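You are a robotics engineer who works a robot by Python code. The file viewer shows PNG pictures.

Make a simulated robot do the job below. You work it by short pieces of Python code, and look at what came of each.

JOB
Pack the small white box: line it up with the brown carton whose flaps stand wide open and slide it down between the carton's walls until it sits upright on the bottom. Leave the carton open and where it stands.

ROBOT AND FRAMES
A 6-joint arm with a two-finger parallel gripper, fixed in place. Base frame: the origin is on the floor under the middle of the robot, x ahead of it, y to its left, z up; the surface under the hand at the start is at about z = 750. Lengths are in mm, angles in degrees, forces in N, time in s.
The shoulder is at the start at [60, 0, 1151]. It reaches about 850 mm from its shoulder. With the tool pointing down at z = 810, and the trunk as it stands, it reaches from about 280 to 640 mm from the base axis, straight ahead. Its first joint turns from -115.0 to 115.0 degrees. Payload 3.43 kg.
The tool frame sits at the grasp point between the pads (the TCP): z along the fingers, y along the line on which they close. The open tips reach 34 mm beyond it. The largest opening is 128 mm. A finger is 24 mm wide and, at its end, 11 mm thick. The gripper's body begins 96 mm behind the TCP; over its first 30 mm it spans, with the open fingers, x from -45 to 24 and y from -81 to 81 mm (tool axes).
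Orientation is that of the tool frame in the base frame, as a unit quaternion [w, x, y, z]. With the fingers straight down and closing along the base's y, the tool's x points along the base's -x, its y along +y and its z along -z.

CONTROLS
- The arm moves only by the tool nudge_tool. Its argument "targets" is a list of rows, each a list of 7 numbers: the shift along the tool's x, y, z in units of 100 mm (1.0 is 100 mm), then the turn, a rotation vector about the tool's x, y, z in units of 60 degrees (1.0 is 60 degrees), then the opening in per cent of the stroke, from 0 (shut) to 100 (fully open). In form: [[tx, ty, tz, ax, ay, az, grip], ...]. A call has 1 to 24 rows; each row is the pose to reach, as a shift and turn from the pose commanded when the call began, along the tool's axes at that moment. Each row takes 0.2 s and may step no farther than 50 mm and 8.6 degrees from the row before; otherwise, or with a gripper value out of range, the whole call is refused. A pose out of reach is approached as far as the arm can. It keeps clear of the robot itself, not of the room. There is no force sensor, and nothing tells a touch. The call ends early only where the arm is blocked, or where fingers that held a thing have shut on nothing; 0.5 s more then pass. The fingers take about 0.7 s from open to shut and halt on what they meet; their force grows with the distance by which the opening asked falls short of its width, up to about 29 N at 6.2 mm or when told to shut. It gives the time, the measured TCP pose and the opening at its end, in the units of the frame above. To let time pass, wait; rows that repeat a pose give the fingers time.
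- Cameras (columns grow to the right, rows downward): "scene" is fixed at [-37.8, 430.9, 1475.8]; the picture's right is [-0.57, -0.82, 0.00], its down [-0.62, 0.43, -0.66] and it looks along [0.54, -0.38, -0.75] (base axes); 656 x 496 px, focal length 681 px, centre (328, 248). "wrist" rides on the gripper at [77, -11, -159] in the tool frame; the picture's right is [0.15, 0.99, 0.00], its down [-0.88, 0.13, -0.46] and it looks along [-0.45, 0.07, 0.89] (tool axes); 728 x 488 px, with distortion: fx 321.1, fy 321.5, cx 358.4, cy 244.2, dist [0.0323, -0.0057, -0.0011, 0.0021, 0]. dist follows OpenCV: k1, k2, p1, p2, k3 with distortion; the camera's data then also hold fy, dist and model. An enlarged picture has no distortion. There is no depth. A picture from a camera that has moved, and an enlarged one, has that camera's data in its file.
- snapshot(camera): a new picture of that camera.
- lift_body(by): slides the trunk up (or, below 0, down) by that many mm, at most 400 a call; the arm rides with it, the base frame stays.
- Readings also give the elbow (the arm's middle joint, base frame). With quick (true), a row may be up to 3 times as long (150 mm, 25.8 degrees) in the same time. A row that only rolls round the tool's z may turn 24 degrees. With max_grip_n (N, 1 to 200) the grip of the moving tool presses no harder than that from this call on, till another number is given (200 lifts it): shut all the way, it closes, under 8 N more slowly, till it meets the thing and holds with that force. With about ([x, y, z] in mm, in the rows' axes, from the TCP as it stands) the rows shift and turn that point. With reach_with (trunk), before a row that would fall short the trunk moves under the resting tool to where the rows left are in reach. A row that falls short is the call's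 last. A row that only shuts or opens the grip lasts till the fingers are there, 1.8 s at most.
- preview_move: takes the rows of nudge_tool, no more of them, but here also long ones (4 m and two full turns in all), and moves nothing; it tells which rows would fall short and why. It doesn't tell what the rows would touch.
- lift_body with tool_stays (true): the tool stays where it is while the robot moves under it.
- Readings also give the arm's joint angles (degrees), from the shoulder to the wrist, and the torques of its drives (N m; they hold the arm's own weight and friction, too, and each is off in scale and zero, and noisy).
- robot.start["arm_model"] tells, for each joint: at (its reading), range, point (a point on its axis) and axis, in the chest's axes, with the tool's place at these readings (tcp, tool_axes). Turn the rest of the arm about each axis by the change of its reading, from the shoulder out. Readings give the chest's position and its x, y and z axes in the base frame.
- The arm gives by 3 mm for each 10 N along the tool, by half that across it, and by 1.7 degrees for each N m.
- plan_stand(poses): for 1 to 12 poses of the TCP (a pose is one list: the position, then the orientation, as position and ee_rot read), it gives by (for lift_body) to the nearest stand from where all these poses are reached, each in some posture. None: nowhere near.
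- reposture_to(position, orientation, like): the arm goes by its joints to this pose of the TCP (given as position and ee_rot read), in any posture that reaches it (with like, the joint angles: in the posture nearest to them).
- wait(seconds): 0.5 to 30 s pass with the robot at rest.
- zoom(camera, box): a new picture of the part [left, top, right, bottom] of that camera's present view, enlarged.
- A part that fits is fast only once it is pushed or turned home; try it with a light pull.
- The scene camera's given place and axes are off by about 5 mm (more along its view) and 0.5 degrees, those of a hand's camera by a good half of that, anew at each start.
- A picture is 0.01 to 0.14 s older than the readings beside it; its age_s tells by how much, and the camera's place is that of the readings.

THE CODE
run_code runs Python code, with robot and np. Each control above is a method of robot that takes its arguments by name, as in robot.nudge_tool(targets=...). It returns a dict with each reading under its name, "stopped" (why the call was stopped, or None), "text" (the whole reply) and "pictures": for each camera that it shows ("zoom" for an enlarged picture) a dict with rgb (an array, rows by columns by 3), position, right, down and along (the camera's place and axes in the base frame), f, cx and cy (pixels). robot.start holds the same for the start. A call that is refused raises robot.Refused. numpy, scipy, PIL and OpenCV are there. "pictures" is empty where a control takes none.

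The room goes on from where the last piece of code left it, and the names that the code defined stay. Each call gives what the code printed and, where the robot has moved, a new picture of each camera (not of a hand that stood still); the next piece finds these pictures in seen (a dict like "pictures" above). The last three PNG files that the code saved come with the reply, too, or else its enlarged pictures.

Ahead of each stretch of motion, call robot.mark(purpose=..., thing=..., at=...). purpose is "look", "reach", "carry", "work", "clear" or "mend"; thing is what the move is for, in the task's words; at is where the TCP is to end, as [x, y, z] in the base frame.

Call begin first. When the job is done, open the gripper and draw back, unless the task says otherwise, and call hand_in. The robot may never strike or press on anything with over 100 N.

Request:
begin()

```text
The code runs in /workdir/runs/start0.
time_s: 0.0
position: [445.5, 4.6, 993.9]
ee_rot: [0.0, 0.0, 1.0, 0.0]
finger_gap: 128.1
joint angles: [-0.8, 20.2, 0.0, 111.1, 0.0, 48.7, 0.8]
joint torques: [-0.77, -11.14, 1.4, -3.17, -0.01, 0.02, 0.23]
elbow: [196.8, 2.2, 1417.8]
trunk travel left (down, up): [-831.0, 159.0]
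chest position: [-0.0, -0.6, 1150.3]
chest axes: [[1.0, -0.0002, 0.0], [0.0002, 1.0, 0.0], [0.0, 0.0, 1.0]]
at 0 s; pictures: scene, wrist
```

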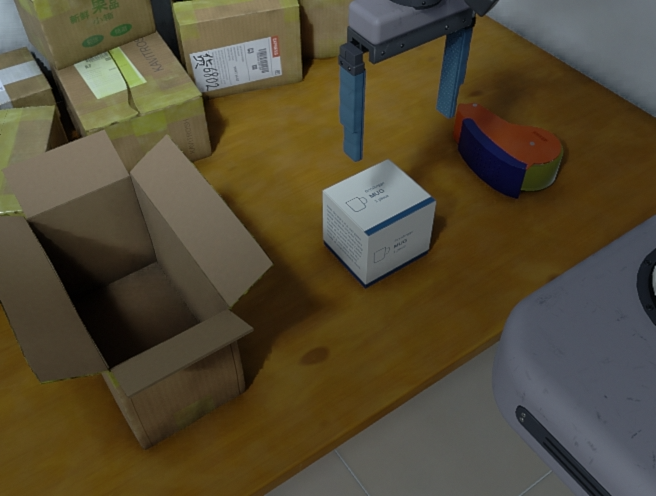

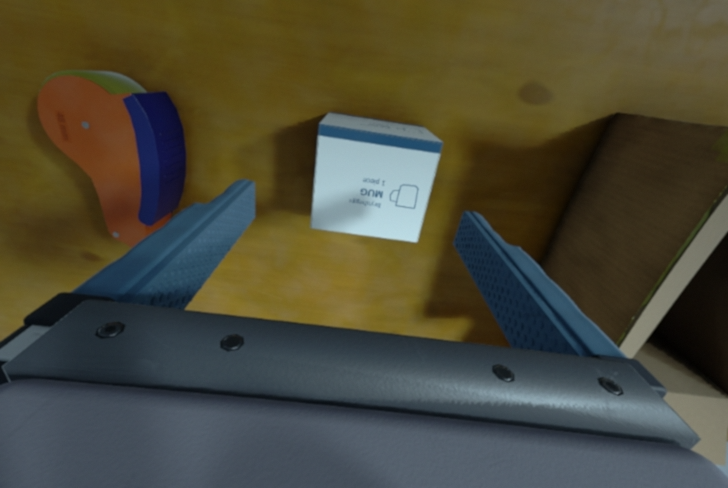

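```python
import numpy as np, cv2
from PIL import Image
print(robot.start.keys())
print(robot.start['text'])
for k,v in robot.start['pictures'].items():
    print(k,{a:b for a,b in v.items() if a!='rgb'})
print(robot.start['arm_model'])
z1=robot.zoom(camera='scene',box=[300,140,460,300])
z2=robot.zoom(camera='scene',box=[0,110,300,460])
for n,z in (('z1',z1),('z2',z2)):
    p=z['pictures']['zoom']
    print({a:b for a,b in p.items() if a!='rgb'},p['rgb'].shape)
    Image.fromarray(p['rgb']).save(n+'.png')
```

```text
dict_keys(['stopped', 'text', 'time_s', 'position', 'ee_rot', 'finger_gap', 'joint angles', 'joint torques', 'elbow', 'trunk travel left (down, up)', 'chest position', 'chest axes', 'pictures', 'arm_model'])
time_s: 0.0
position: [445.5, 4.6, 993.9]
ee_rot: [0.0, 0.0, 1.0, 0.0]
finger_gap: 128.1
joint angles: [-0.8, 20.2, 0.0, 111.1, 0.0, 48.7, 0.8]
joint torques: [-0.77, -11.14, 1.4, -3.17, -0.01, 0.02, 0.23]
elbow: [196.8, 2.2, 1417.8]
trunk travel left (down, up): [-831.0, 159.0]
chest position: [-0.0, -0.6, 1150.3]
chest axes: [[1.0, -0.0002, 0.0], [0.0002, 1.0, 0.0], [0.0, 0.0, 1.0]]
scene {'position': array([ -37.8,  430.9, 1475.8]), 'right': array([-0.5695, -0.822 ,  0.    ]), 'down': array([-0.6163,  0.427 , -0.6617]), 'along': array([ 0.5439, -0.3768, -0.7498]), 'f': 681.4, 'cx': 328.0, 'cy': 248.0, 'age_s': 0.019}
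wrist {'position': array([ 368.2,   -6.5, 1151.6]), 'right': array([-1.468e-01,  9.892e-01,  3.000e-04]), 'down': array([0.8801, 0.1305, 0.4566]), 'along': array([ 0.4516,  0.0672, -0.8897]), 'f': 321.1, 'cx': 358.4, 'cy': 244.2, 'fy': 321.5, 'dist': array([ 0.0323, -0.0057, -0.0011,  0.0021,  0.    ]), 'model': 'radial', 'age_s': 0.031}
{'at': [-0.77, 20.18, 0.0, 111.12, 0.0, 48.7, 0.78], 'range': [[-112.0, 112.0], [-18.0, 155.0], [0.0, 0.0], [2.0, 147.0], [-164.0, 164.0], [-115.0, 115.0], [-172.0, 172.0]], 'point': [[60.0, 0.0, -100.0], [60.0, 0.0, 0.0], [90.7, 0.4, 83.6], [195.3, 1.8, 266.7], [291.2, 3.1, 229.0], [446.0, 5.2, 93.0], [446.0, 5.2, 23.0]], 'axis': [[0.0, 0.0, -1.0], [-0.0134, 0.9999, 0.0], [0.0, 0.0, 0.0], [-0.0134, 0.9999, 0.0], [0.7512, 0.0101, -0.66], [-0.0134, 0.9999, 0.0], [0.0, 0.0, -1.0]], 'slides': [False, False, False, False, False, False, False], 'tcp': [446.0, 5.2, -158.0], 'tool_axes': [[-1.0, 0.0001, 0.0], [0.0001, 1.0, 0.0], [0.0, 0.0, -1.0]]}
{'position': array([ -37.8,  430.9, 1475.8]), 'right': array([-0.5695, -0.822 ,  0.    ]), 'down': array([-0.6163,  0.427 , -0.6617]), 'along': array([ 0.5439, -0.3768, -0.7498]), 'f': 2112.3, 'cx': 166.8, 'cy': 334.8, 'age_s': 0.019} (496, 656, 3)
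{'position': array([ -37.8,  430.9, 1475.8]), 'right': array([-0.5695, -0.822 ,  0.    ]), 'down': array([-0.6163,  0.427 , -0.6617]), 'along': array([ 0.5439, -0.3768, -0.7498]), 'f': 965.6, 'cx': 464.8, 'cy': 195.6, 'age_s': 0.019} (496, 656, 3)
at 0 s; pictures: z1.png, z2.png
```

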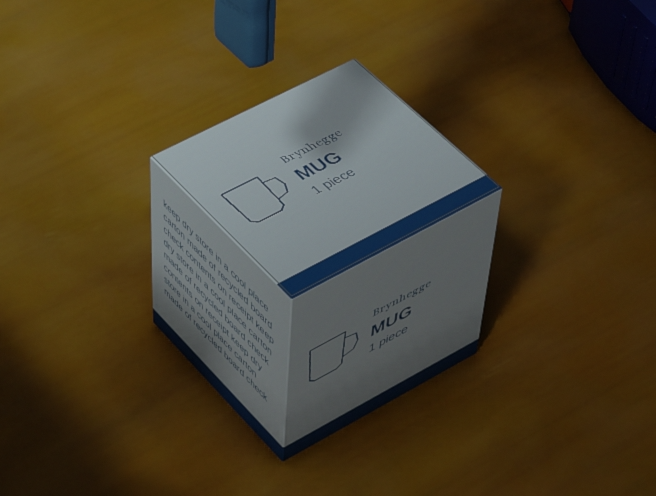

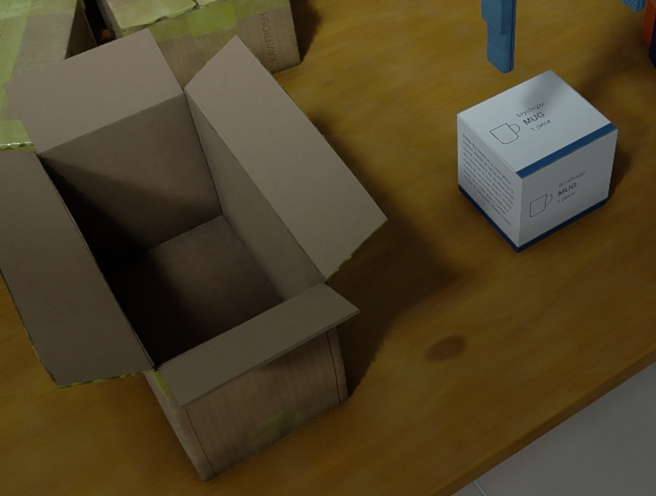

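```python
Z={}
Z['z1']=z1['pictures']['zoom'];Z['z2']=z2['pictures']['zoom']
def zm(name,cam,box,g=1.0):
    p=robot.zoom(camera=cam,box=box)['pictures']['zoom']
    Z[name]=p
    im=(255*(p['rgb']/255.)**g).astype(np.uint8)
    Image.fromarray(im).save(name+'.png')
    print(name,p['f'],p['cx'],p['cy'],p['rgb'].shape)
    return p
zm('c1','scene',[80,290,280,460],0.6)
zm('c2','scene',[0,120,210,290],0.6)
zm('w1','wrist',[280,100,480,260],0.8)
```

```text
c1 1988.0 759.8 -122.5 (496, 656, 3)
c2 1988.0 957.0 373.5 (496, 656, 3)
w1 982.6 299.0 437.0 (485, 728, 3)
at 0 s; pictures: c1.png, c2.png, w1.png
```

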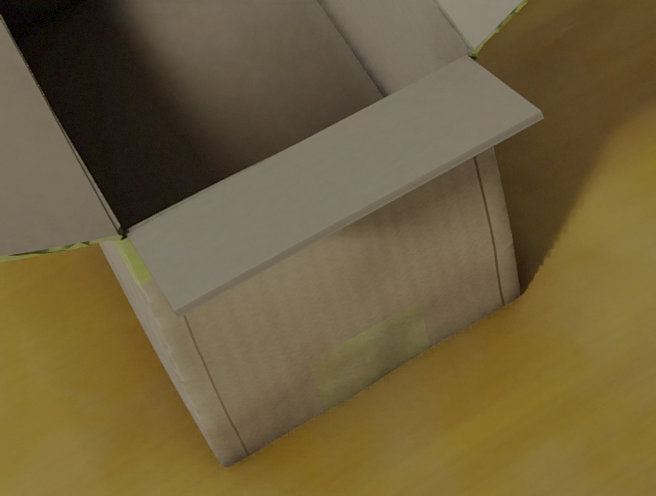

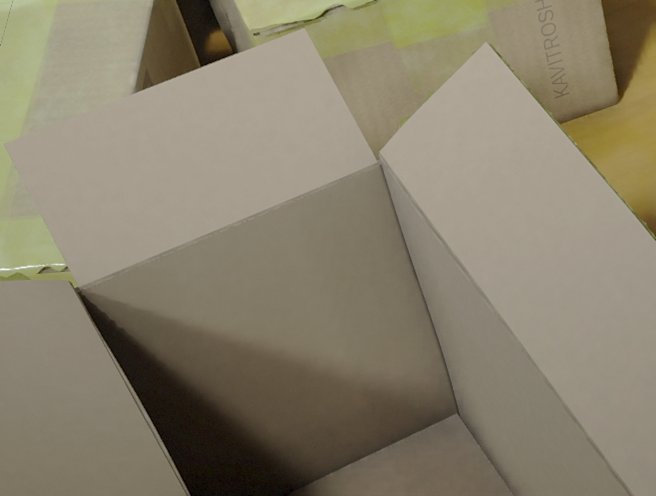

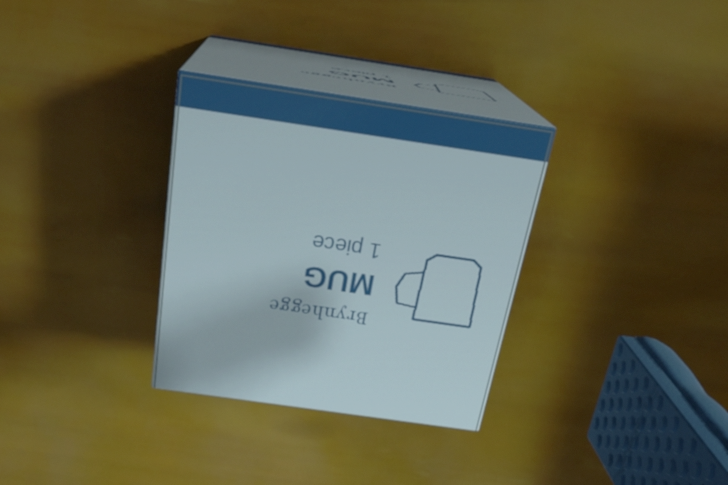

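```python
np.set_printoptions(precision=1,suppress=True)
def ray(p,u,v):
    if p.get('dist') is not None and np.any(np.array(p['dist'])!=0):
        K=np.array([[p['f'],0,p['cx']],[0,p.get('fy',p['f']),p['cy']],[0,0,1]])
        x,y=cv2.undistortPoints(np.array([[[u,v]]],float),K,np.array(p['dist']))[0,0]
    else:
        x=(u-p['cx'])/p['f'];y=(v-p['cy'])/p.get('fy',p['f'])
    d=np.array(p['along'])+x*np.array(p['right'])+y*np.array(p['down'])
    return np.array(p['position'],float),d/np.linalg.norm(d)
def onz(p,u,v,z):
    o,d=ray(p,u,v);return o+d*(z-o[2])/d[2]
def tri(*obs):
    A=np.zeros((3,3));b=np.zeros(3);rs=[]
    for p,u,v in obs:
        o,d=ray(p,u,v);M=np.eye(3)-np.outer(d,d);A+=M;b+=M@o;rs.append((o,M))
    X=np.linalg.solve(A,b)
    return X,[round(float(np.linalg.norm(M@(X-o))),1) for o,M in rs]
def proj(p,X):
    d=np.array(X,float)-p['position'];z=d@p['along'];x=d@p['right']/z;y=d@p['down']/z
    if p.get('dist') is not None:
        k1,k2,p1,p2,k3=p['dist'];r2=x*x+y*y;s=1+k1*r2+k2*r2**2+k3*r2**3
        x,y=x*s+2*p1*x*y+p2*(r2+2*x*x),y*s+p1*(r2+2*y*y)+2*p2*x*y
    return np.array([p['cx']+p['f']*x,p['cy']+p.get('fy',p['f'])*y])
print({a:b for a,b in Z['w1'].items() if a!='rgb'})
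for n,a,b in [('near+y',(291,297),(556,128)),('near-y',(502,188),(179,70)),('far-y',(353,59),(152,388)),('far+y',(150,157),(479,431)),('bot near -y',(478,349),(209,36)),('bot near +y',(284,461),(495,80))]:
    print(n,tri((Z['z1'],*a),(Z['w1'],*b)))
for uv in [(153,321),(284,461),(478,349)]: print(onz(Z['z1'],*uv,750))
print('carton')
for uv in [(226,467),(521,294)]: print(onz(Z['c1'],*uv,750))
print(onz(Z['c2'],457,412,753))
for z in (890,900,910,920,930,940):
    print(z,onz(Z['c1'],125,234,z),onz(Z['c1'],472,56,z),onz(Z['c2'],79,289,z),onz(Z['c2'],381,161,z))
zm('w2','wrist',[500,80,728,420],0.6)
```

```text
{'position': array([ 368.2,   -6.5, 1151.6]), 'right': array([-0.1,  1. ,  0. ]), 'down': array([0.9, 0.1, 0.5]), 'along': array([ 0.5,  0.1, -0.9]), 'f': 982.6, 'cx': 299.0, 'cy': 437.0, 'age_s': 0.031}
near+y (array([402.7,  71.2, 859.2]), [4.9, 4.9])
near-y (array([403.4, -38.5, 856.2]), [5.3, 5.3])
far-y (array([500.6, -36.6, 860.1]), [5.0, 5.0])
far+y (array([499.7,  71.6, 861.2]), [4.9, 4.9])
bot near -y (array([402.7, -38.7, 754.5]), [6.0, 6.0])
bot near +y (array([401.8,  71.4, 755.2]), [6.0, 6.0])
[499.3  66.6 750. ]
[399.4  65.9 750. ]
[400.9 -45.5 750. ]
carton
[356.6 408.3 750. ]
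[356.9 276.8 750. ]
[602.1 277.6 753. ]
890 [377.2 405.4 890. ] [375.6 272.  890. ] [629.1 405.  890. ] [630.6 271.9 890. ]
900 [370.1 405.9 900. ] [368.5 274.7 900. ] [617.7 405.4 900. ] [619.2 274.6 900. ]
910 [363.  406.3 910. ] [361.4 277.5 910. ] [606.4 405.9 910. ] [607.7 277.4 910. ]
920 [355.9 406.7 920. ] [354.4 280.2 920. ] [595.  406.3 920. ] [596.3 280.1 920. ]
930 [348.9 407.2 930. ] [347.3 282.9 930. ] [583.6 406.8 930. ] [584.9 282.8 930. ]
940 [341.8 407.6 940. ] [340.3 285.6 940. ] [572.2 407.2 940. ] [573.5 285.5 940. ]
w2 466.1 204.1 233.9 (485, 728, 3)
at 0 s; pictures: w2.png
```

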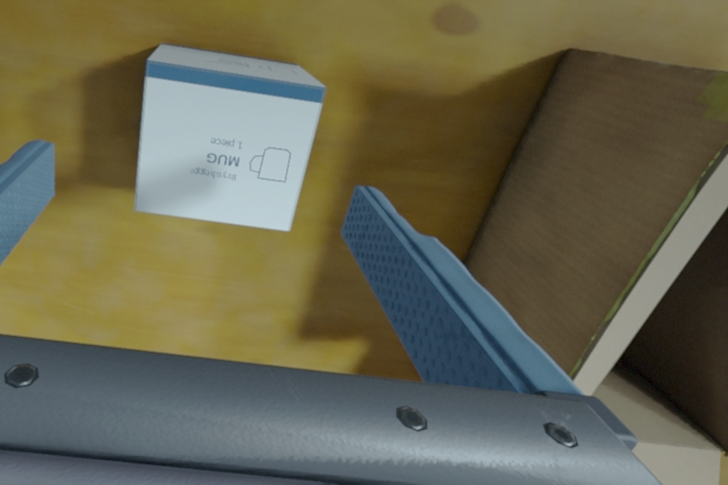

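```python
np.set_printoptions(precision=2,suppress=True)
zm('f1','scene',[325,60,485,180],0.6)
zm('f2','wrist',[170,160,290,260],0.7)
zm('f3','wrist',[430,190,550,290],0.7)
```

```text
f1 2793.6 12.3 772.8 (496, 656, 3)
f2 1565.3 986.4 408.4 (485, 728, 3)
f3 1565.3 -270.4 262.6 (485, 728, 3)
at 0 s; pictures: f1.png, f2.png, f3.png
```

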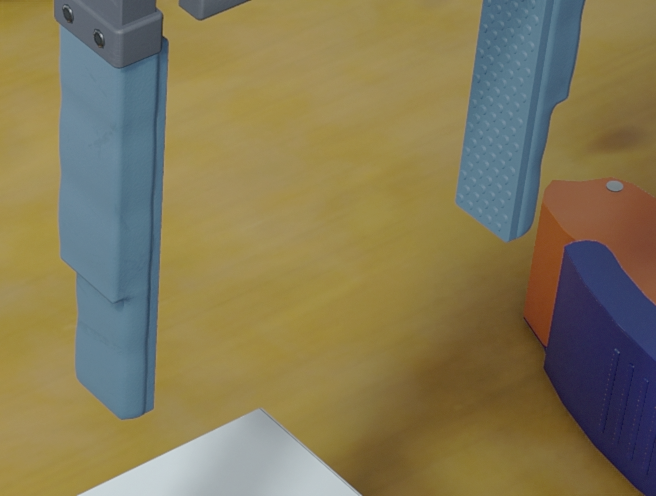

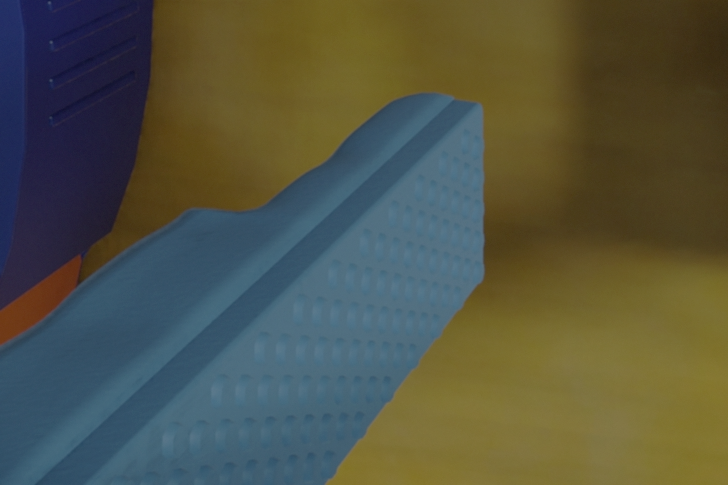

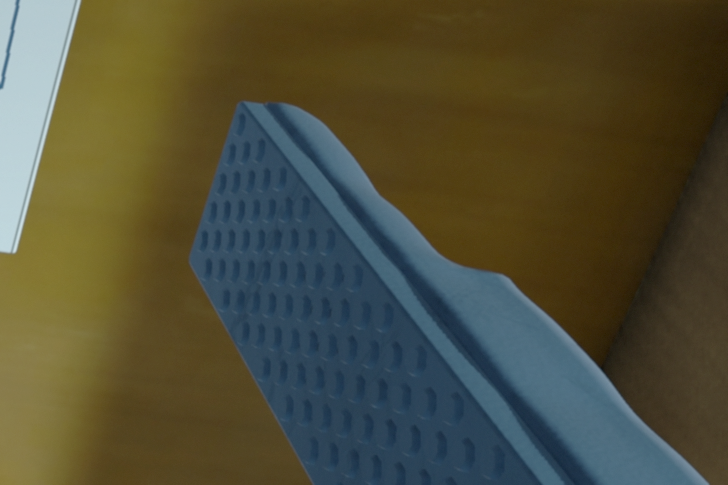

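```python
from scipy.spatial.transform import Rotation as Rot
from scipy.optimize import least_squares
def pose(r):
    q=r['ee_rot'];return np.array(r['position'],float),Rot.from_quat([q[1],q[2],q[3],q[0]]).as_matrix()
P0,R0=pose(robot.start)
for n,loc in [('-y +x',[12,-64,34]),('-y -x',[-12,-64,34]),('+y +x',[12,64,34]),('+y -x',[-12,64,34])]:
    X=P0+R0@np.array(loc);print(n,proj(Z['f1'],X),proj(Z['f2'],X),proj(Z['f3'],X))
CAM={'z1':'s','z2':'s','c1':'s','c2':'s','f1':'s','w1':'w','w2':'w','f2':'w','f3':'w'}
def corr(p,d):
    R=np.array([p['right'],p['down'],p['along']]).T
    R2=R@Rot.from_rotvec(np.radians(d[3:6])).as_matrix()
    q=dict(p);q['position']=np.array(p['position'])+R@d[:3];q['right'],q['down'],q['along']=R2.T
    return q
def rz(a):
    a=np.radians(a);return np.array([[np.cos(a),-np.sin(a),0],[np.sin(a),np.cos(a),0],[0,0,1]])
# x: 0-5 scene, 6-11 wrist, 12 table, 13-18 box (cx,cy,yaw,lx,ly,h), 19-24 carton inner (cx,cy,yaw,lx,ly,h), 25 wall t, 26 pad halfwidth
def boxpt(x,s): return np.array([x[13],x[14],x[12]])+rz(x[15])@np.array([s[0]*x[16]/2,s[1]*x[17]/2,s[2]*x[18]])
def carpt(x,s,out=0):
    t=x[25]
    z=x[24] if s[2] else (0 if out else t)
    return np.array([x[19],x[20],x[12]])+rz(x[21])@np.array([s[0]*(x[22]/2+out*t),s[1]*(x[23]/2+out*t),z])
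OBS=[]
def add(name,uv,fn,sig=1.5): OBS.append((name,np.array(uv,float),fn,sig))
for s,a,b in [((-1,1,1),(291,297),(556,128)),((-1,-1,1),(502,188),(179,70)),((1,-1,1),(353,59),(152,388)),((1,1,1),(150,157),(479,431)),((-1,-1,0),(478,349),(209,36)),((-1,1,0),(284,461),(495,80)),((1,1,0),(153,321),None)]:
    add('z1',a,lambda x,s=s:boxpt(x,s))
    if b: add('w1',b,lambda x,s=s:boxpt(x,s))
def tip(P,R,sx,sy,gap=128.): return lambda x:P+R@np.array([sx*x[26],sy*gap/2,34])
add('f1',(508,242),tip(P0,R0,1,-1),3);add('f1',(455,203),tip(P0,R0,-1,-1),3);add('f1',(154,409),tip(P0,R0,1,1),3)
add('f2',(482,103),tip(P0,R0,1,-1),6);add('f2',(484,278),tip(P0,R0,-1,-1),6)
add('f3',(240,101),tip(P0,R0,1,1),6);add('f3',(189,259),tip(P0,R0,-1,1),6)
add('c1',(226,467),lambda x:carpt(x,(-1,1,0),1),4);add('c1',(521,294),lambda x:carpt(x,(-1,-1,0),1),4)
add('c1',(125,234),lambda x:carpt(x,(-1,1,1)),3);add('c1',(470,55),lambda x:carpt(x,(-1,-1,1)),3)
add('c2',(79,289),lambda x:carpt(x,(1,1,1)),3);add('c2',(381,161),lambda x:carpt(x,(1,-1,1)),3)
add('c2',(457,412),lambda x:carpt(x,(1,-1,0)),3)
add('w2',(569,48),lambda x:carpt(x,(-1,-1,0),1),2)
x0=np.r_[np.zeros(12),750,450,15,0,98,110,104,480,342,0,245,127,165,3,12.]
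def res(x):
    r=[x[0:3]/np.array([4,4,7]),x[3:6]/.4,x[6:9]/np.array([2.5,2.5,4]),x[9:12]/.25,[(x[12]-750)/5,(x[25]-3)/1,(x[26]-12)/1]]
    for n,uv,fn,sig in OBS:
        r.append((proj(corr(Z[n],x[0:6] if CAM[n]=='s' else x[6:12]),fn(x))-uv)/sig)
    return np.concatenate(r)
def fit():
    s=least_squares(res,x0,loss='soft_l1');x=s.x
    sd=np.sqrt(np.diag(np.linalg.inv(s.jac.T@s.jac)))
    for n,sl in [('scene',slice(0,6)),('wrist',slice(6,12)),('table',slice(12,13)),('box',slice(13,19)),('carton',slice(19,25)),('t,pad',slice(25,None))]: print(n,x[sl],'+-',sd[sl])
    print([(o[0],list(np.round(r*o[3],1))) for o,r in zip(OBS,res(x)[15:].reshape(-1,2)) if np.abs(r).max()>1])
    return x
X=fit()
```

```text
-y +x [466.55 238.15] [492.71 113.94] [-764.09  -31.86]
-y -x [414.1  197.31] [491.92 288.8 ] [-764.88  143.  ]
+y +x [117.66 400.91] [1479.79  253.78] [222.99 107.98]
+y -x [ 67.76 354.91] [1429.48  414.66] [172.68 268.86]
scene [-3.34 -0.18  6.8   0.21 -0.54  0.15] +- [3.44 2.85 5.64 0.21 0.23 0.19]
wrist [-0.08  0.59  4.98 -0.07 -0.11 -0.09] +- [0.83 0.74 1.1  0.17 0.19 0.19]
table [752.26] +- [2.48]
box [459.77  19.7    0.27  99.1  109.19 102.51] +- [0.82 0.53 0.24 0.79 0.81 1.22]
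carton [490.25 348.06  -0.02 243.76 126.66 162.45] +- [2.   2.55 0.32 2.49 1.4  2.23]
t,pad [ 2.32 11.66] +- [0.74 0.35]
[('z1', [np.float64(0.7), np.float64(1.9)]), ('z1', [np.float64(-0.7), np.float64(-1.5)])]
at 0 s; pictures: none, as the robot has not moved
```

```python
def cs(n): return corr(Z[n],X[0:6] if CAM[n]=='s' else X[6:12])
def onax(p,u,v,ax,val):
    o,d=ray(p,u,v);return o+d*(val-o[ax])/d[ax]
print('-y flap',onax(cs('c2'),487,42,0,612),onax(cs('z2'),387,219,0,368))
print('+y flap',onax(cs('z2'),56,385,0,368))
print('far flap',onax(cs('c2'),303,28,1,286),onax(cs('c2'),5,146,1,410))
print('near flap',onax(cs('c1'),542,114,1,286),onax(cs('c1'),177,311,1,410))
def quat(R):
    q=Rot.from_matrix(R).as_quat();return [q[3],q[0],q[1],q[2]]
Rg=rz(0.27)@R0;Rp=rz(90)@R0
print(robot.plan_stand(poses=[[460,20,840]+quat(Rg),[460,20,1080]+quat(Rg),[490,348,1080]+quat(Rp),[490,348,843]+quat(Rp)])['text'])
def rows(P,R,wps):
    out=[]
    for p,r,g in wps:
        out.append(list(map(float,np.r_[R.T@(np.array(p)-P)/100,np.degrees(Rot.from_matrix(R.T@r).as_rotvec())/60,g])))
    return out
print(robot.preview_move(targets=rows(P0,R0,[([460,20,840],Rg,100),([462,40,1000],rz(20)@R0,100),([470,130,1080],rz(50)@R0,100),([490,348,1080],Rp,100),([490,348,843],Rp,100)]))['text'])
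```

```text
-y flap [612.   228.88 951.94] [368.   229.06 946.75]
+y flap [368.   468.11 949.7 ]
far flap [672.06 286.   946.24] [721.53 410.   907.68]
near flap [309.52 286.   949.28] [311.1  410.   947.88]
by: None
every row is in reach
at 0 s; pictures: scene, wrist
```

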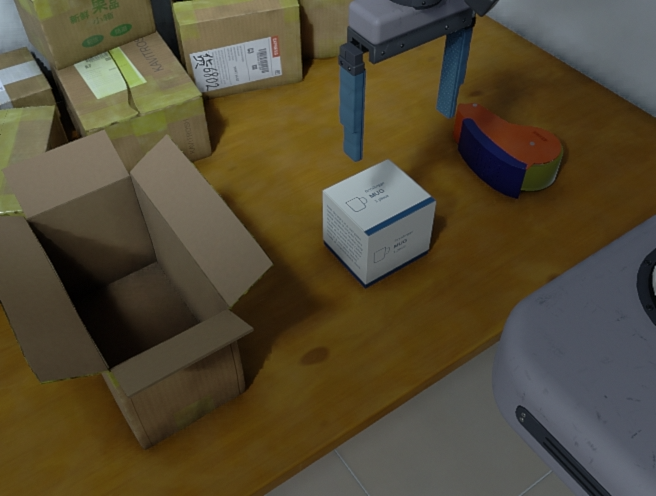

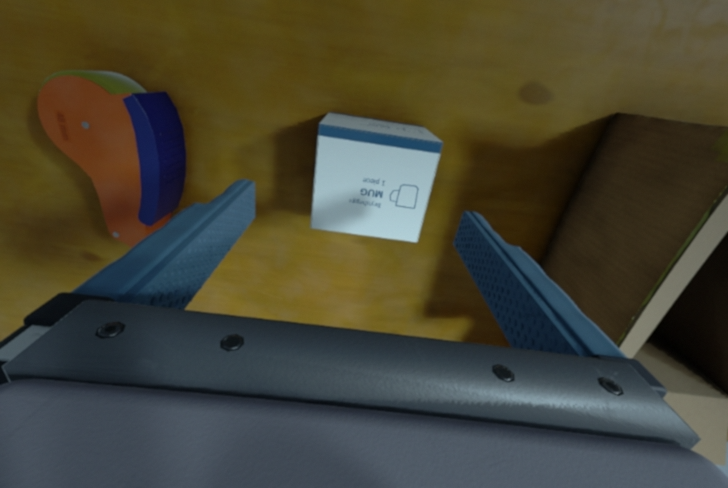

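```python
for p in [[460,20,840]+quat(Rg),[460,20,1080]+quat(Rg),[490,348,1080]+quat(Rp),[490,348,1040]+quat(Rp),[490,348,843]+quat(Rp),[480,348,1065]+quat(Rp)]:
    print(np.round(p,2),robot.plan_stand(poses=[list(map(float,p))])['text'])
from scipy.interpolate import CubicSpline, PchipInterpolator
def ease(n):
    t=np.arange(1,n+1)/n;return t*t*(3-2*t)
def path(ctrl,n):
    c=np.array(ctrl,float);d=np.r_[0,np.cumsum(np.linalg.norm(np.diff(c[:,:3],axis=0),axis=1))]
    return PchipInterpolator(d/d[-1],c)(ease(n))
pts=path([[460,20,838,0.3],[460,20,880,0.3],[462,45,1000,25],[468,130,1062,55],[480,260,1066,84],[488,348,1040,90]],22)
print(pts)
print(robot.preview_move(targets=rows(P0,R0,[(p[:3],rz(p[3])@R0,100) for p in pts]+[([488,348,940],Rp,100),([488,348,840],Rp,100)]))['text'])
```

```text
[460.  20. 840.   0.  -0.   1.   0.] by: 0.0
[ 460.   20. 1080.    0.   -0.    1.    0.] by: 0.0
[ 490.    348.   1080.      0.     -0.71    0.71    0.  ] by: 100.0
[ 490.    348.   1040.      0.     -0.71    0.71    0.  ] by: 100.0
[490.   348.   843.     0.    -0.71   0.71   0.  ] by: 0.0
[ 480.    348.   1065.      0.     -0.71    0.71    0.  ] by: 100.0
[[ 460.     20.    840.98    0.3 ]
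 [ 460.     20.    849.53    0.3 ]
 [ 460.     20.    863.06    0.3 ]
 [ 460.     20.    880.93    0.3 ]
 [ 460.09   21.13  903.34    1.72]
 [ 460.38   24.71  929.99    5.97]
 [ 460.89   30.97  958.88   12.74]
 [ 461.58   39.67  986.92   20.84]
 [ 462.5    51.87 1011.6    28.89]
 [ 464.15   76.2  1036.73   38.47]
 [ 466.34  107.83 1056.19   48.56]
 [ 468.72  138.94 1062.57   57.52]
 [ 471.53  170.74 1064.17   66.23]
 [ 474.61  203.22 1065.25   74.24]
 [ 477.59  234.25 1065.84   80.46]
 [ 480.19  262.1  1065.98   84.21]
 [ 482.42  286.45 1062.84   86.59]
 [ 484.32  307.37 1056.72   88.34]
 [ 485.87  324.44 1050.16   89.39]
 [ 487.02  337.2  1044.73   89.86]
 [ 487.75  345.22 1041.22   89.99]
 [ 488.    348.   1040.     90.  ]]
every row is in reach
at 0 s; pictures: scene, wrist
```

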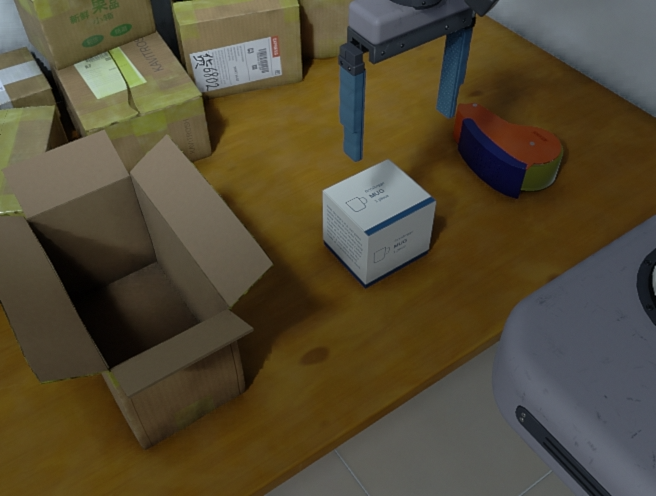

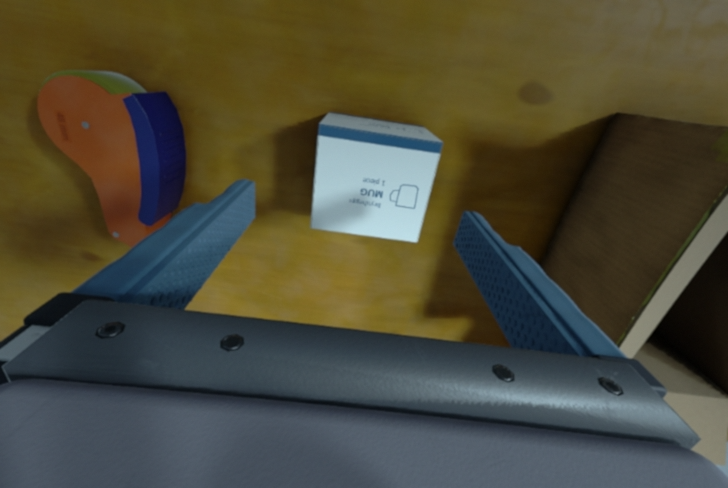

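```python
CP,CR=P0.copy(),R0.copy()
def go(wps,**kw):
    global CP,CR,last
    r=robot.nudge_tool(targets=rows(CP,CR,wps),**kw)
    CP,CR=np.array(wps[-1][0],float),wps[-1][1];last=r
    print(r['text']);print('stopped',r['stopped'])
    return r
robot.mark(purpose='reach',thing='small white box',at=[460,19.7,836])
pts=path([list(P0)+[0],[459.8,19.7,915,0.27],[459.8,19.7,836,0.27]],9)
print(pts)
r1=go([(p[:3],rz(p[3])@R0,100) for p in pts])
```

```text
[[446.95   6.13 988.66   0.03]
 [450.73  10.13 974.56   0.1 ]
 [455.51  15.17 953.98   0.19]
 [459.16  19.02 929.34   0.26]
 [459.8   19.7  903.14   0.27]
 [459.8   19.7  877.96   0.27]
 [459.8   19.7  856.51   0.27]
 [459.8   19.7  841.59   0.27]
 [459.8   19.7  836.     0.27]]
time_s: 2.2
position: [460.2, 22.6, 838.1]
ee_rot: [0.001, 0.0, 1.0, 0.002]
finger_gap: 128.1
joint angles: [-2.9, 43.7, 0.0, 109.0, 0.7, 27.2, 2.3]
joint torques: [1.41, -12.23, 1.36, -0.63, -0.81, 0.06, 0.32]
elbow: [288.3, 13.9, 1341.2]
joints allow a turn about the tool's z of: [170.0, -170.0]
trunk travel left (down, up): [-831.0, 159.0]
chest position: [0.4, 1.2, 1151.7]
chest axes: [[1.0, 0.0, 0.0002], [0.0, 1.0, -0.0006], [-0.0002, 0.0006, 1.0]]
stopped None
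at 2 s; pictures: scene, wrist
```

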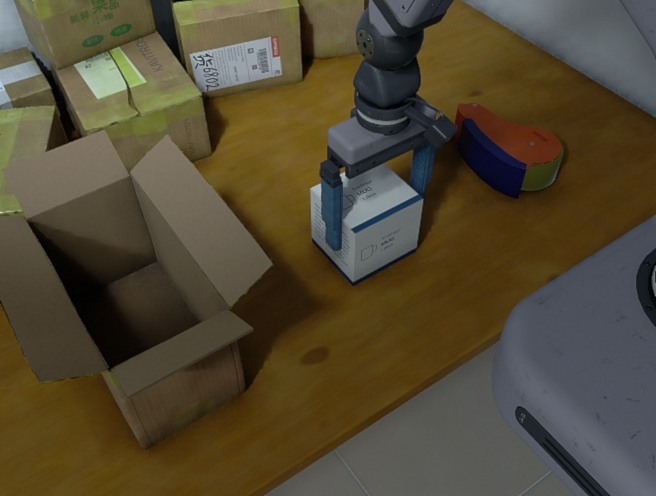

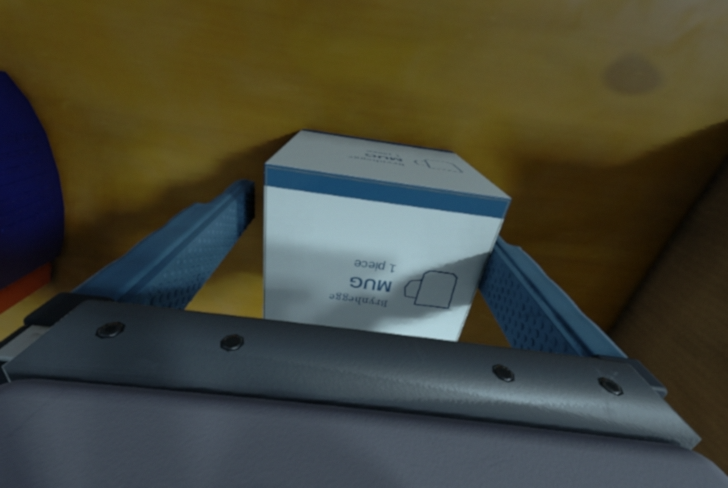

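```python
zm('z3','scene',[290,140,450,300],0.7);CAM['z3']='s'
zm('w3','wrist',[220,110,560,350],0.7);CAM['w3']='w'
s=robot.snapshot(camera='scene');print(s['text'])
print(Z['w3']['position'])
```

```text
z3 2112.3 197.8 334.8 (496, 656, 3)
w3 653.8 302.3 270.7 (485, 728, 3)
taken
[382.2   9.7 997.1]
at 2 s; pictures: z3.png, w3.png
```

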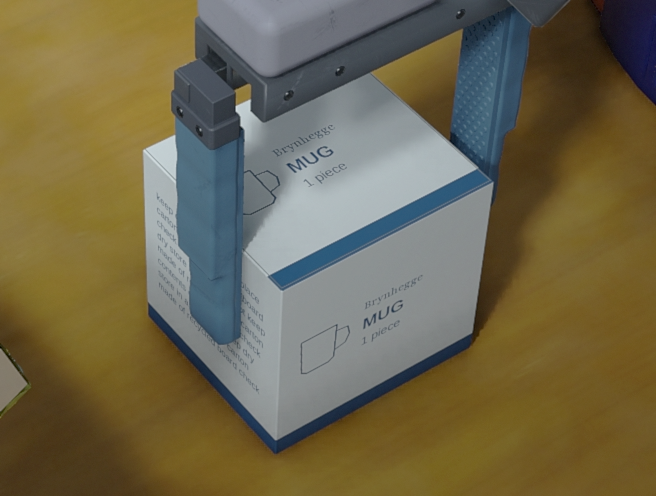

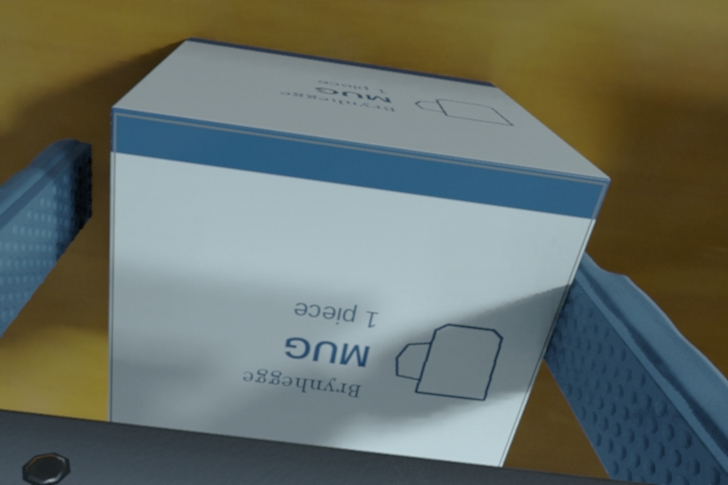

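```python
def fitbox(obs,c0,R0_,dims=None):
    dims=X[16:19] if dims is None else dims
    def f(y):
        R=Rot.from_rotvec(np.radians(y[3:6])).as_matrix()@R0_
        return np.concatenate([proj(cs(n),y[:3]+R@(np.array([s[0],s[1],2*s[2]-1])*dims/2))-np.array(uv) for n,s,uv in obs])
    s=least_squares(f,np.r_[c0,0,0,0]);print('centre',s.x[:3],'rot',s.x[3:],'res',s.fun)
    return s.x
ob=[('z3',(-1,1,1),(283,290)),('z3',(-1,-1,1),(494,182)),('z3',(1,1,1),(143,150)),('z3',(1,1,0),(148,314)),('z3',(-1,1,0),(277,454)),('z3',(-1,-1,0),(472,344)),
('w3',(-1,1,1),(610,179)),('w3',(-1,-1,1),(112,107)),('w3',(-1,-1,0),(189,38)),('w3',(-1,1,0),(492,82))]
fitbox(ob,[460,20,803],np.eye(3));fitbox(ob[:6],[460,20,803],np.eye(3));fitbox(ob[6:],[460,20,803],np.eye(3))
a=robot.start['pictures']['scene']['rgb'].astype(int);b=seen['scene']['rgb'].astype(int)
Image.fromarray(np.clip(np.abs(a-b)*4,0,255).astype(np.uint8)).save('diff.png')
```

```text
centre [472.11  30.8  803.57] rot [0.42 0.19 0.3 ] res [-0.72  0.25 -0.49 -1.31  0.52  0.5   0.82  0.49 -0.64 -1.59 -0.97  0.55
 -0.19 -1.03 -0.14  0.12 -0.05 -0.78  0.28  0.68]
centre [470.3   32.12 805.92] rot [0.41 0.02 0.36] res [-0.2   0.91  0.61 -1.28  0.28  0.2   0.29  0.38 -0.56 -0.89 -0.43  0.69]
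centre [472.16  30.8  803.61] rot [0.38 0.22 0.27] res [-0.06 -0.54 -0.    0.47 -0.12 -0.74  0.23  0.85]
at 2 s; pictures: diff.png
```

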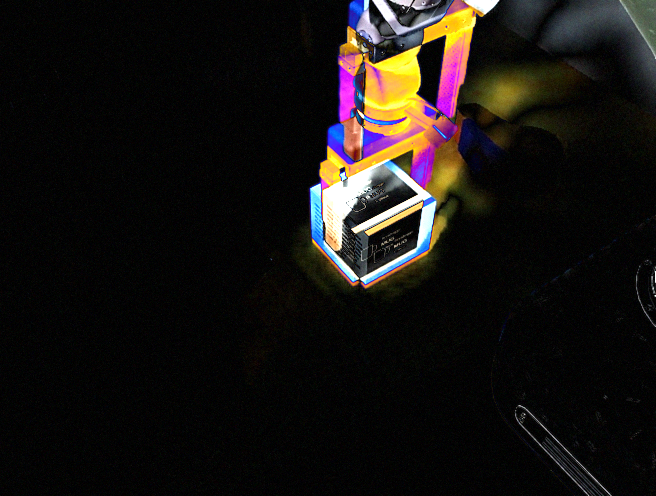

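```python
robot.mark(purpose='reach',thing='small white box',at=[472,30.5,836])
r2=go([([464,25,836],Rg,100),([470,29.5,835.5],Rg,100),([471.8,30.3,835],Rg,100),([471.8,30.3,835],Rg,0)])
zm('z4','scene',[290,140,450,300],0.7);CAM['z4']='s'
zm('w4','wrist',[220,110,560,350],0.7);CAM['w4']='w'
```

```text
time_s: 4.0
position: [471.7, 30.5, 834.7]
ee_rot: [0.0, -0.003, 1.0, -0.001]
finger_gap: 107.8
joint angles: [-4.3, 45.5, 0.0, 105.6, -0.1, 28.9, 4.0]
joint torques: [-0.47, -14.7, 0.97, -1.56, 0.13, -0.04, 0.17]
elbow: [297.8, 17.9, 1333.5]
joints allow a turn about the tool's z of: [170.0, -170.0]
trunk travel left (down, up): [-831.0, 159.0]
chest position: [-0.3, 0.4, 1151.5]
chest axes: [[1.0, 0.0, 0.0001], [0.0, 1.0, 0.0], [-0.0001, 0.0, 1.0]]
stopped None
z4 2112.3 197.8 334.8 (496, 656, 3)
w4 653.8 302.3 270.7 (485, 728, 3)
at 4 s; pictures: scene, wrist, z4.png, w4.png
```

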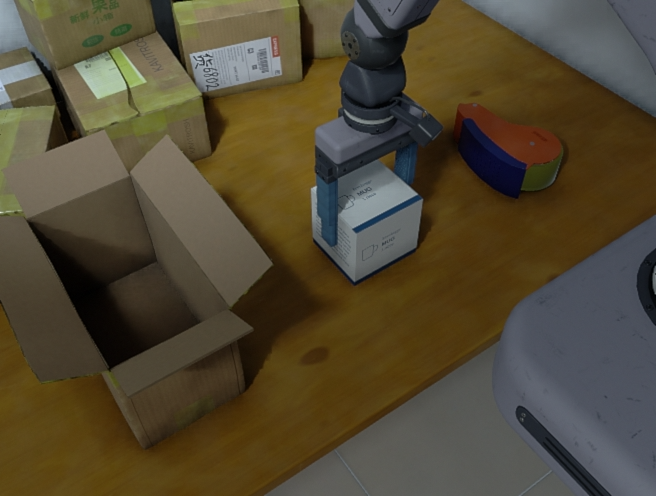

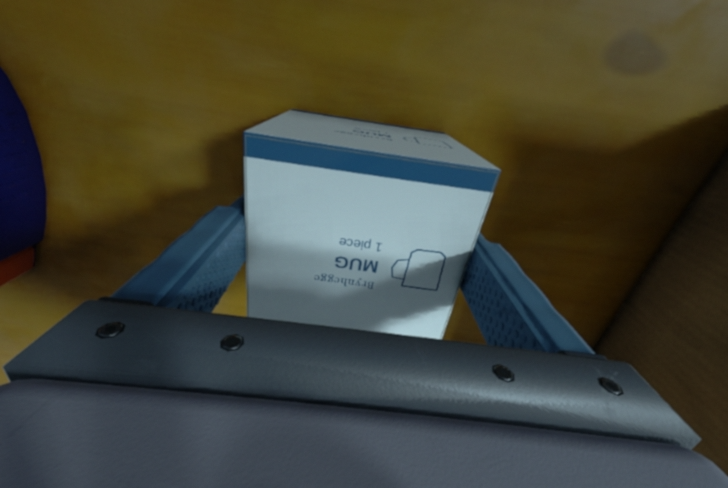

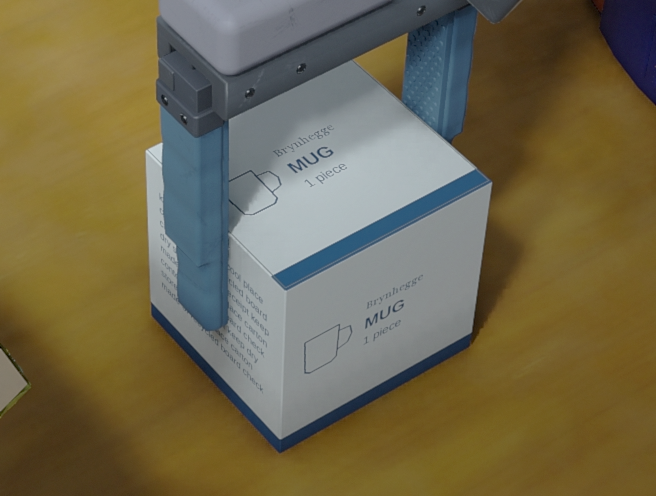

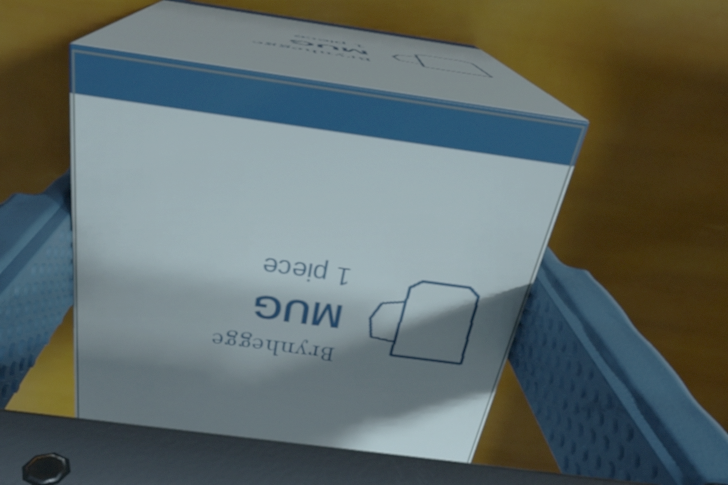

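```python
ob4=[('w4',(-1,1,1),(589,121)),('w4',(-1,-1,1),(70,43)),('w4',(-1,1,0),(474,45)),('z4',(-1,1,1),(286,290)),('z4',(-1,-1,1),(493,182)),('z4',(1,1,1),(145,150)),('z4',(1,1,0),(151,313)),('z4',(-1,1,0),(280,452)),('z4',(-1,-1,0),(471,343))]
fitbox(ob4,[470,30,803],np.eye(3))
pts=path([[471.8,30.3,835,0.27],[471.8,30.3,875,0.27],[472,52,1000,25],[475,130,1058,55],[481,260,1062,84],[485,348,1040,90]],20)
wps=[(p[:3],rz(p[3])@R0,0) for p in pts]
print(np.linalg.norm(np.diff(pts[:,:3],axis=0),axis=1).max(),np.diff(pts[:,3]).max())
if np.diff(pts[:,3]).max()>8.4:
    pts=path([[471.8,30.3,835,0.27],[471.8,30.3,865,0.27],[472,52,1000,28],[475,130,1058,53],[481,260,1062,81],[485,348,1040,90]],24)
    wps=[(p[:3],rz(p[3])@R0,0) for p in pts]
    print(np.diff(pts[:,3]).max())
pv=robot.preview_move(targets=rows(CP,CR,wps));print(pv['text'])
if 'every row is in reach' in pv['text'] and np.diff(pts[:,3]).max()<8.55:
    robot.mark(purpose='carry',thing='small white box',at=[485,348,1040])
    r3=go(wps)
```

```text
centre [471.94  29.64 802.2 ] rot [-0.15 -0.52  0.59] res [ 3.02  1.82 -5.91  1.34  1.88  6.38 -0.44  5.23  2.66  1.02  0.81  3.8
  0.24  1.81 -0.45  1.75  1.98  0.82]
40.59995011566581 12.043114120589998
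8.07624176634976
every row is in reach
time_s: 9.4
position: [486.8, 349.3, 1038.4]
ee_rot: [0.0, -0.706, 0.708, -0.002]
finger_gap: 107.8
joint angles: [-39.4, 48.9, 0.0, 53.3, -0.2, 77.8, -50.4]
joint torques: [-0.78, -19.19, 1.55, -4.65, -0.07, -0.05, 0.23]
elbow: [252.0, 159.7, 1320.6]
joints allow a turn about the tool's z of: [220.0, -120.0]
trunk travel left (down, up): [-831.0, 159.0]
chest position: [0.2, 0.7, 1151.5]
chest axes: [[1.0, 0.0, -0.0004], [0.0, 1.0, -0.0003], [0.0004, 0.0003, 1.0]]
stopped None
at 9 s; pictures: scene, wrist
```

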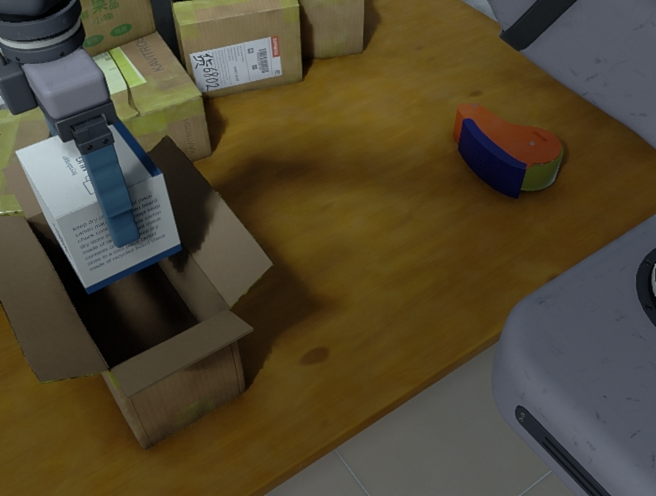

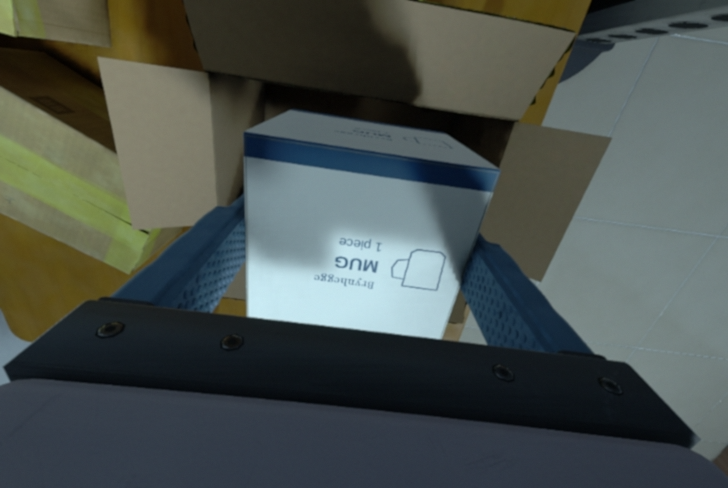

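```python
zm('w5','wrist',[90,0,370,190],0.6);CAM['w5']='w'
zm('w6','wrist',[380,10,640,200],0.6);CAM['w6']='w'
zm('z5','scene',[0,100,280,400],0.7);CAM['z5']='s'
for n in ('w5','w6','z5'):
    print(n,[proj(cs(n),carpt(X,s)) for s in [(1,-1,1),(-1,-1,1),(-1,1,1),(1,1,1)]])
```

```text
w5 836.2 693.1 623.3 (485, 728, 3)
w6 833.4 -19.0 596.3 (485, 728, 3)
z5 1126.5 542.3 244.7 (496, 656, 3)
w5 [array([299.84, 168.38]), array([1098.07,  297.38]), array([977.11, 650.56]), array([323.02, 563.55])]
w6 [array([-410.94,  142.91]), array([384.62, 271.47]), array([264.06, 623.47]), array([-387.84,  536.75])]
z5 [array([215.82, 124.83]), array([377.19, 345.18]), array([182.39, 447.28]), array([ 44.95, 196.01])]
at 9 s; pictures: w5.png, w6.png, z5.png
```

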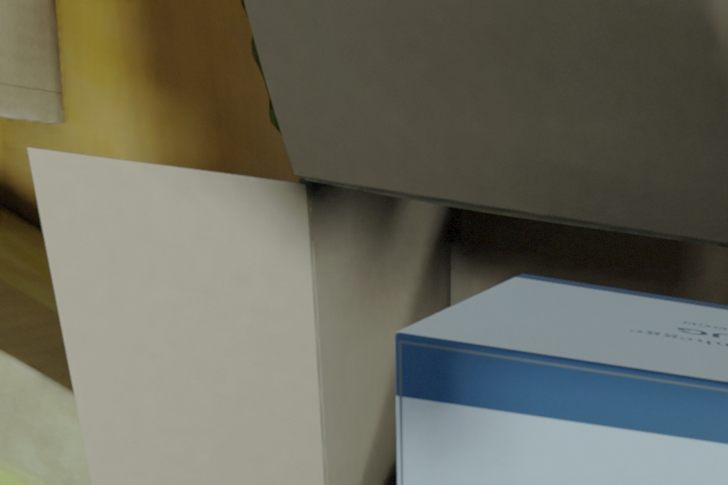

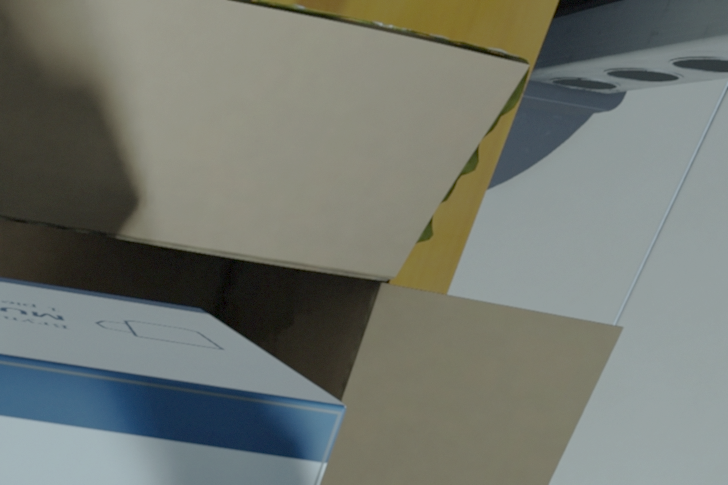

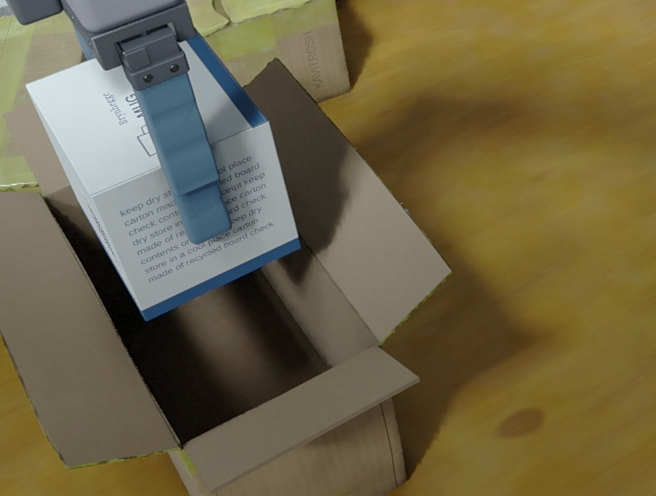

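```python
P3,R3=pose(r3);P2,R2=pose(r2)
# held box in tool frame: x[27:30] centre, x[30:33] rot
def held(P,R,s):
    def f(x):
        Rb=Rot.from_rotvec(np.radians(x[30:33])).as_matrix()@R0.T
        return P+R@(x[27:30]+Rb@(np.array([s[0],s[1],2*s[2]-1])*x[16:19]/2))
    return f
add('w5',(306,183),lambda x:carpt(x,(1,-1,1)),2);add('w6',(382,282),lambda x:carpt(x,(-1,-1,1)),2)
for n,s,uv in [('w5',(-1,-1,1),(396,333)),('w5',(-1,-1,0),(523,273)),('w6',(-1,1,1),(346,404)),('w6',(-1,1,0),(200,307)),
 ('z5',(-1,1,1),(269,121)),('z5',(-1,1,0),(300,248)),('z5',(1,1,0),(145,321)),('z5',(1,1,1),(89,196)),('z5',(1,-1,1),(25,84))]:
    add(n,uv,held(P3,R3,s),1.5)
for n,s,uv in ob4: add(n,uv,held(P2,R2,s),2)
x0=np.r_[X[:27],0,0,31,0,0,0]
X=fit()
for s in [(-1,-1,0),(-1,1,0),(1,1,0),(1,-1,0)]: print(held(P3,R3,s)(X))
for s in [(1,-1,1),(-1,-1,1),(-1,1,1),(1,1,1)]: print(carpt(X,s))
print(tri((cs('w6'),529,63),(cs('z5'),452,270)),tri((cs('w6'),622,327),(cs('c1'),542,114)))
```

```text
scene [-2.01  0.79  1.5   0.17 -0.65 -0.05] +- [2.7  2.23 1.73 0.15 0.18 0.13]
wrist [-0.98  0.76  3.14 -0.08  0.05 -0.1 ] +- [0.85 0.64 1.04 0.15 0.17 0.16]
table [749.91] +- [1.56]
box [459.86  19.96   0.38 100.13 109.28 103.96] +- [0.69 0.58 0.22 0.51 0.53 0.79]
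carton [489.18 350.95   0.19 244.84 127.02 163.9 ] +- [0.71 0.71 0.2  1.41 1.   1.24]
t,pad [ 2.37 11.76 -0.77  0.04 33.68 -0.25  0.09 -0.3 ] +- [0.68 0.35 0.59 0.51 1.1  0.26 0.24 0.26]
[('w1', [np.float64(1.8), np.float64(0.5)]), ('w1', [np.float64(2.2), np.float64(1.1)]), ('z1', [np.float64(-1.6), np.float64(2.2)]), ('w1', [np.float64(-2.1), np.float64(-0.9)]), ('f1', [np.float64(2.6), np.float64(-3.8)]), ('f2', [np.float64(9.6), np.float64(-1.3)]), ('f2', [np.float64(6.6), np.float64(-1.6)]), ('c1', [np.float64(-3.1), np.float64(0.2)]), ('w2', [np.float64(-2.6), np.float64(-1.1)]), ('w5', [np.float64(-7.3), np.float64(-3.9)]), ('w5', [np.float64(-7.1), np.float64(0.4)]), ('w6', [np.float64(0.5), np.float64(1.9)]), ('z5', [np.float64(1.5), np.float64(1.1)]), ('w4', [np.float64(3.7), np.float64(6.3)]), ('w4', [np.float64(2.6), np.float64(6.7)]), ('w4', [np.float64(3.8), np.float64(6.0)])]
[541.54 299.8  952.88]
[432.26 299.54 953.05]
[432.02 399.68 952.6 ]
[541.3  399.94 952.43]
[611.81 287.85 913.81]
[366.97 287.04 913.81]
[366.55 414.06 913.81]
[611.39 414.87 913.81]
(array([365.6 , 230.83, 949.16]), [0.3, 0.3]) (array([309.35, 287.1 , 946.13]), [0.3, 0.3])
at 9 s; pictures: none, as the robot has not moved
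```

```python
robot.mark(purpose='carry',thing='small white box',at=[488,350.5,984])
Rp=rz(90.05)@R0
pts=path([[485,348,1040],[486,349.3,1010],[486,349.3,985]],5)
r4=go([(p,Rp,0) for p in pts])
zm('z6','scene',[0,100,280,400],0.7);CAM['z6']='s'
```

```text
time_s: 10.8
position: [486.2, 349.6, 984.3]
ee_rot: [0.0, -0.705, 0.709, -0.002]
finger_gap: 107.8
joint angles: [-39.4, 51.7, 0.0, 58.7, -0.2, 69.6, -50.3]
joint torques: [-0.48, -19.35, 1.21, -4.8, -0.08, 0.14, 0.27]
elbow: [258.2, 159.0, 1308.8]
joints allow a turn about the tool's z of: [220.0, -120.0]
trunk travel left (down, up): [-831.0, 159.0]
chest position: [-0.0, 0.6, 1151.5]
chest axes: [[1.0, 0.0, -0.0002], [0.0, 1.0, -0.0002], [0.0002, 0.0002, 1.0]]
stopped None
z6 1126.5 542.3 244.7 (496, 656, 3)
at 11 s; pictures: scene, wrist, z6.png
```

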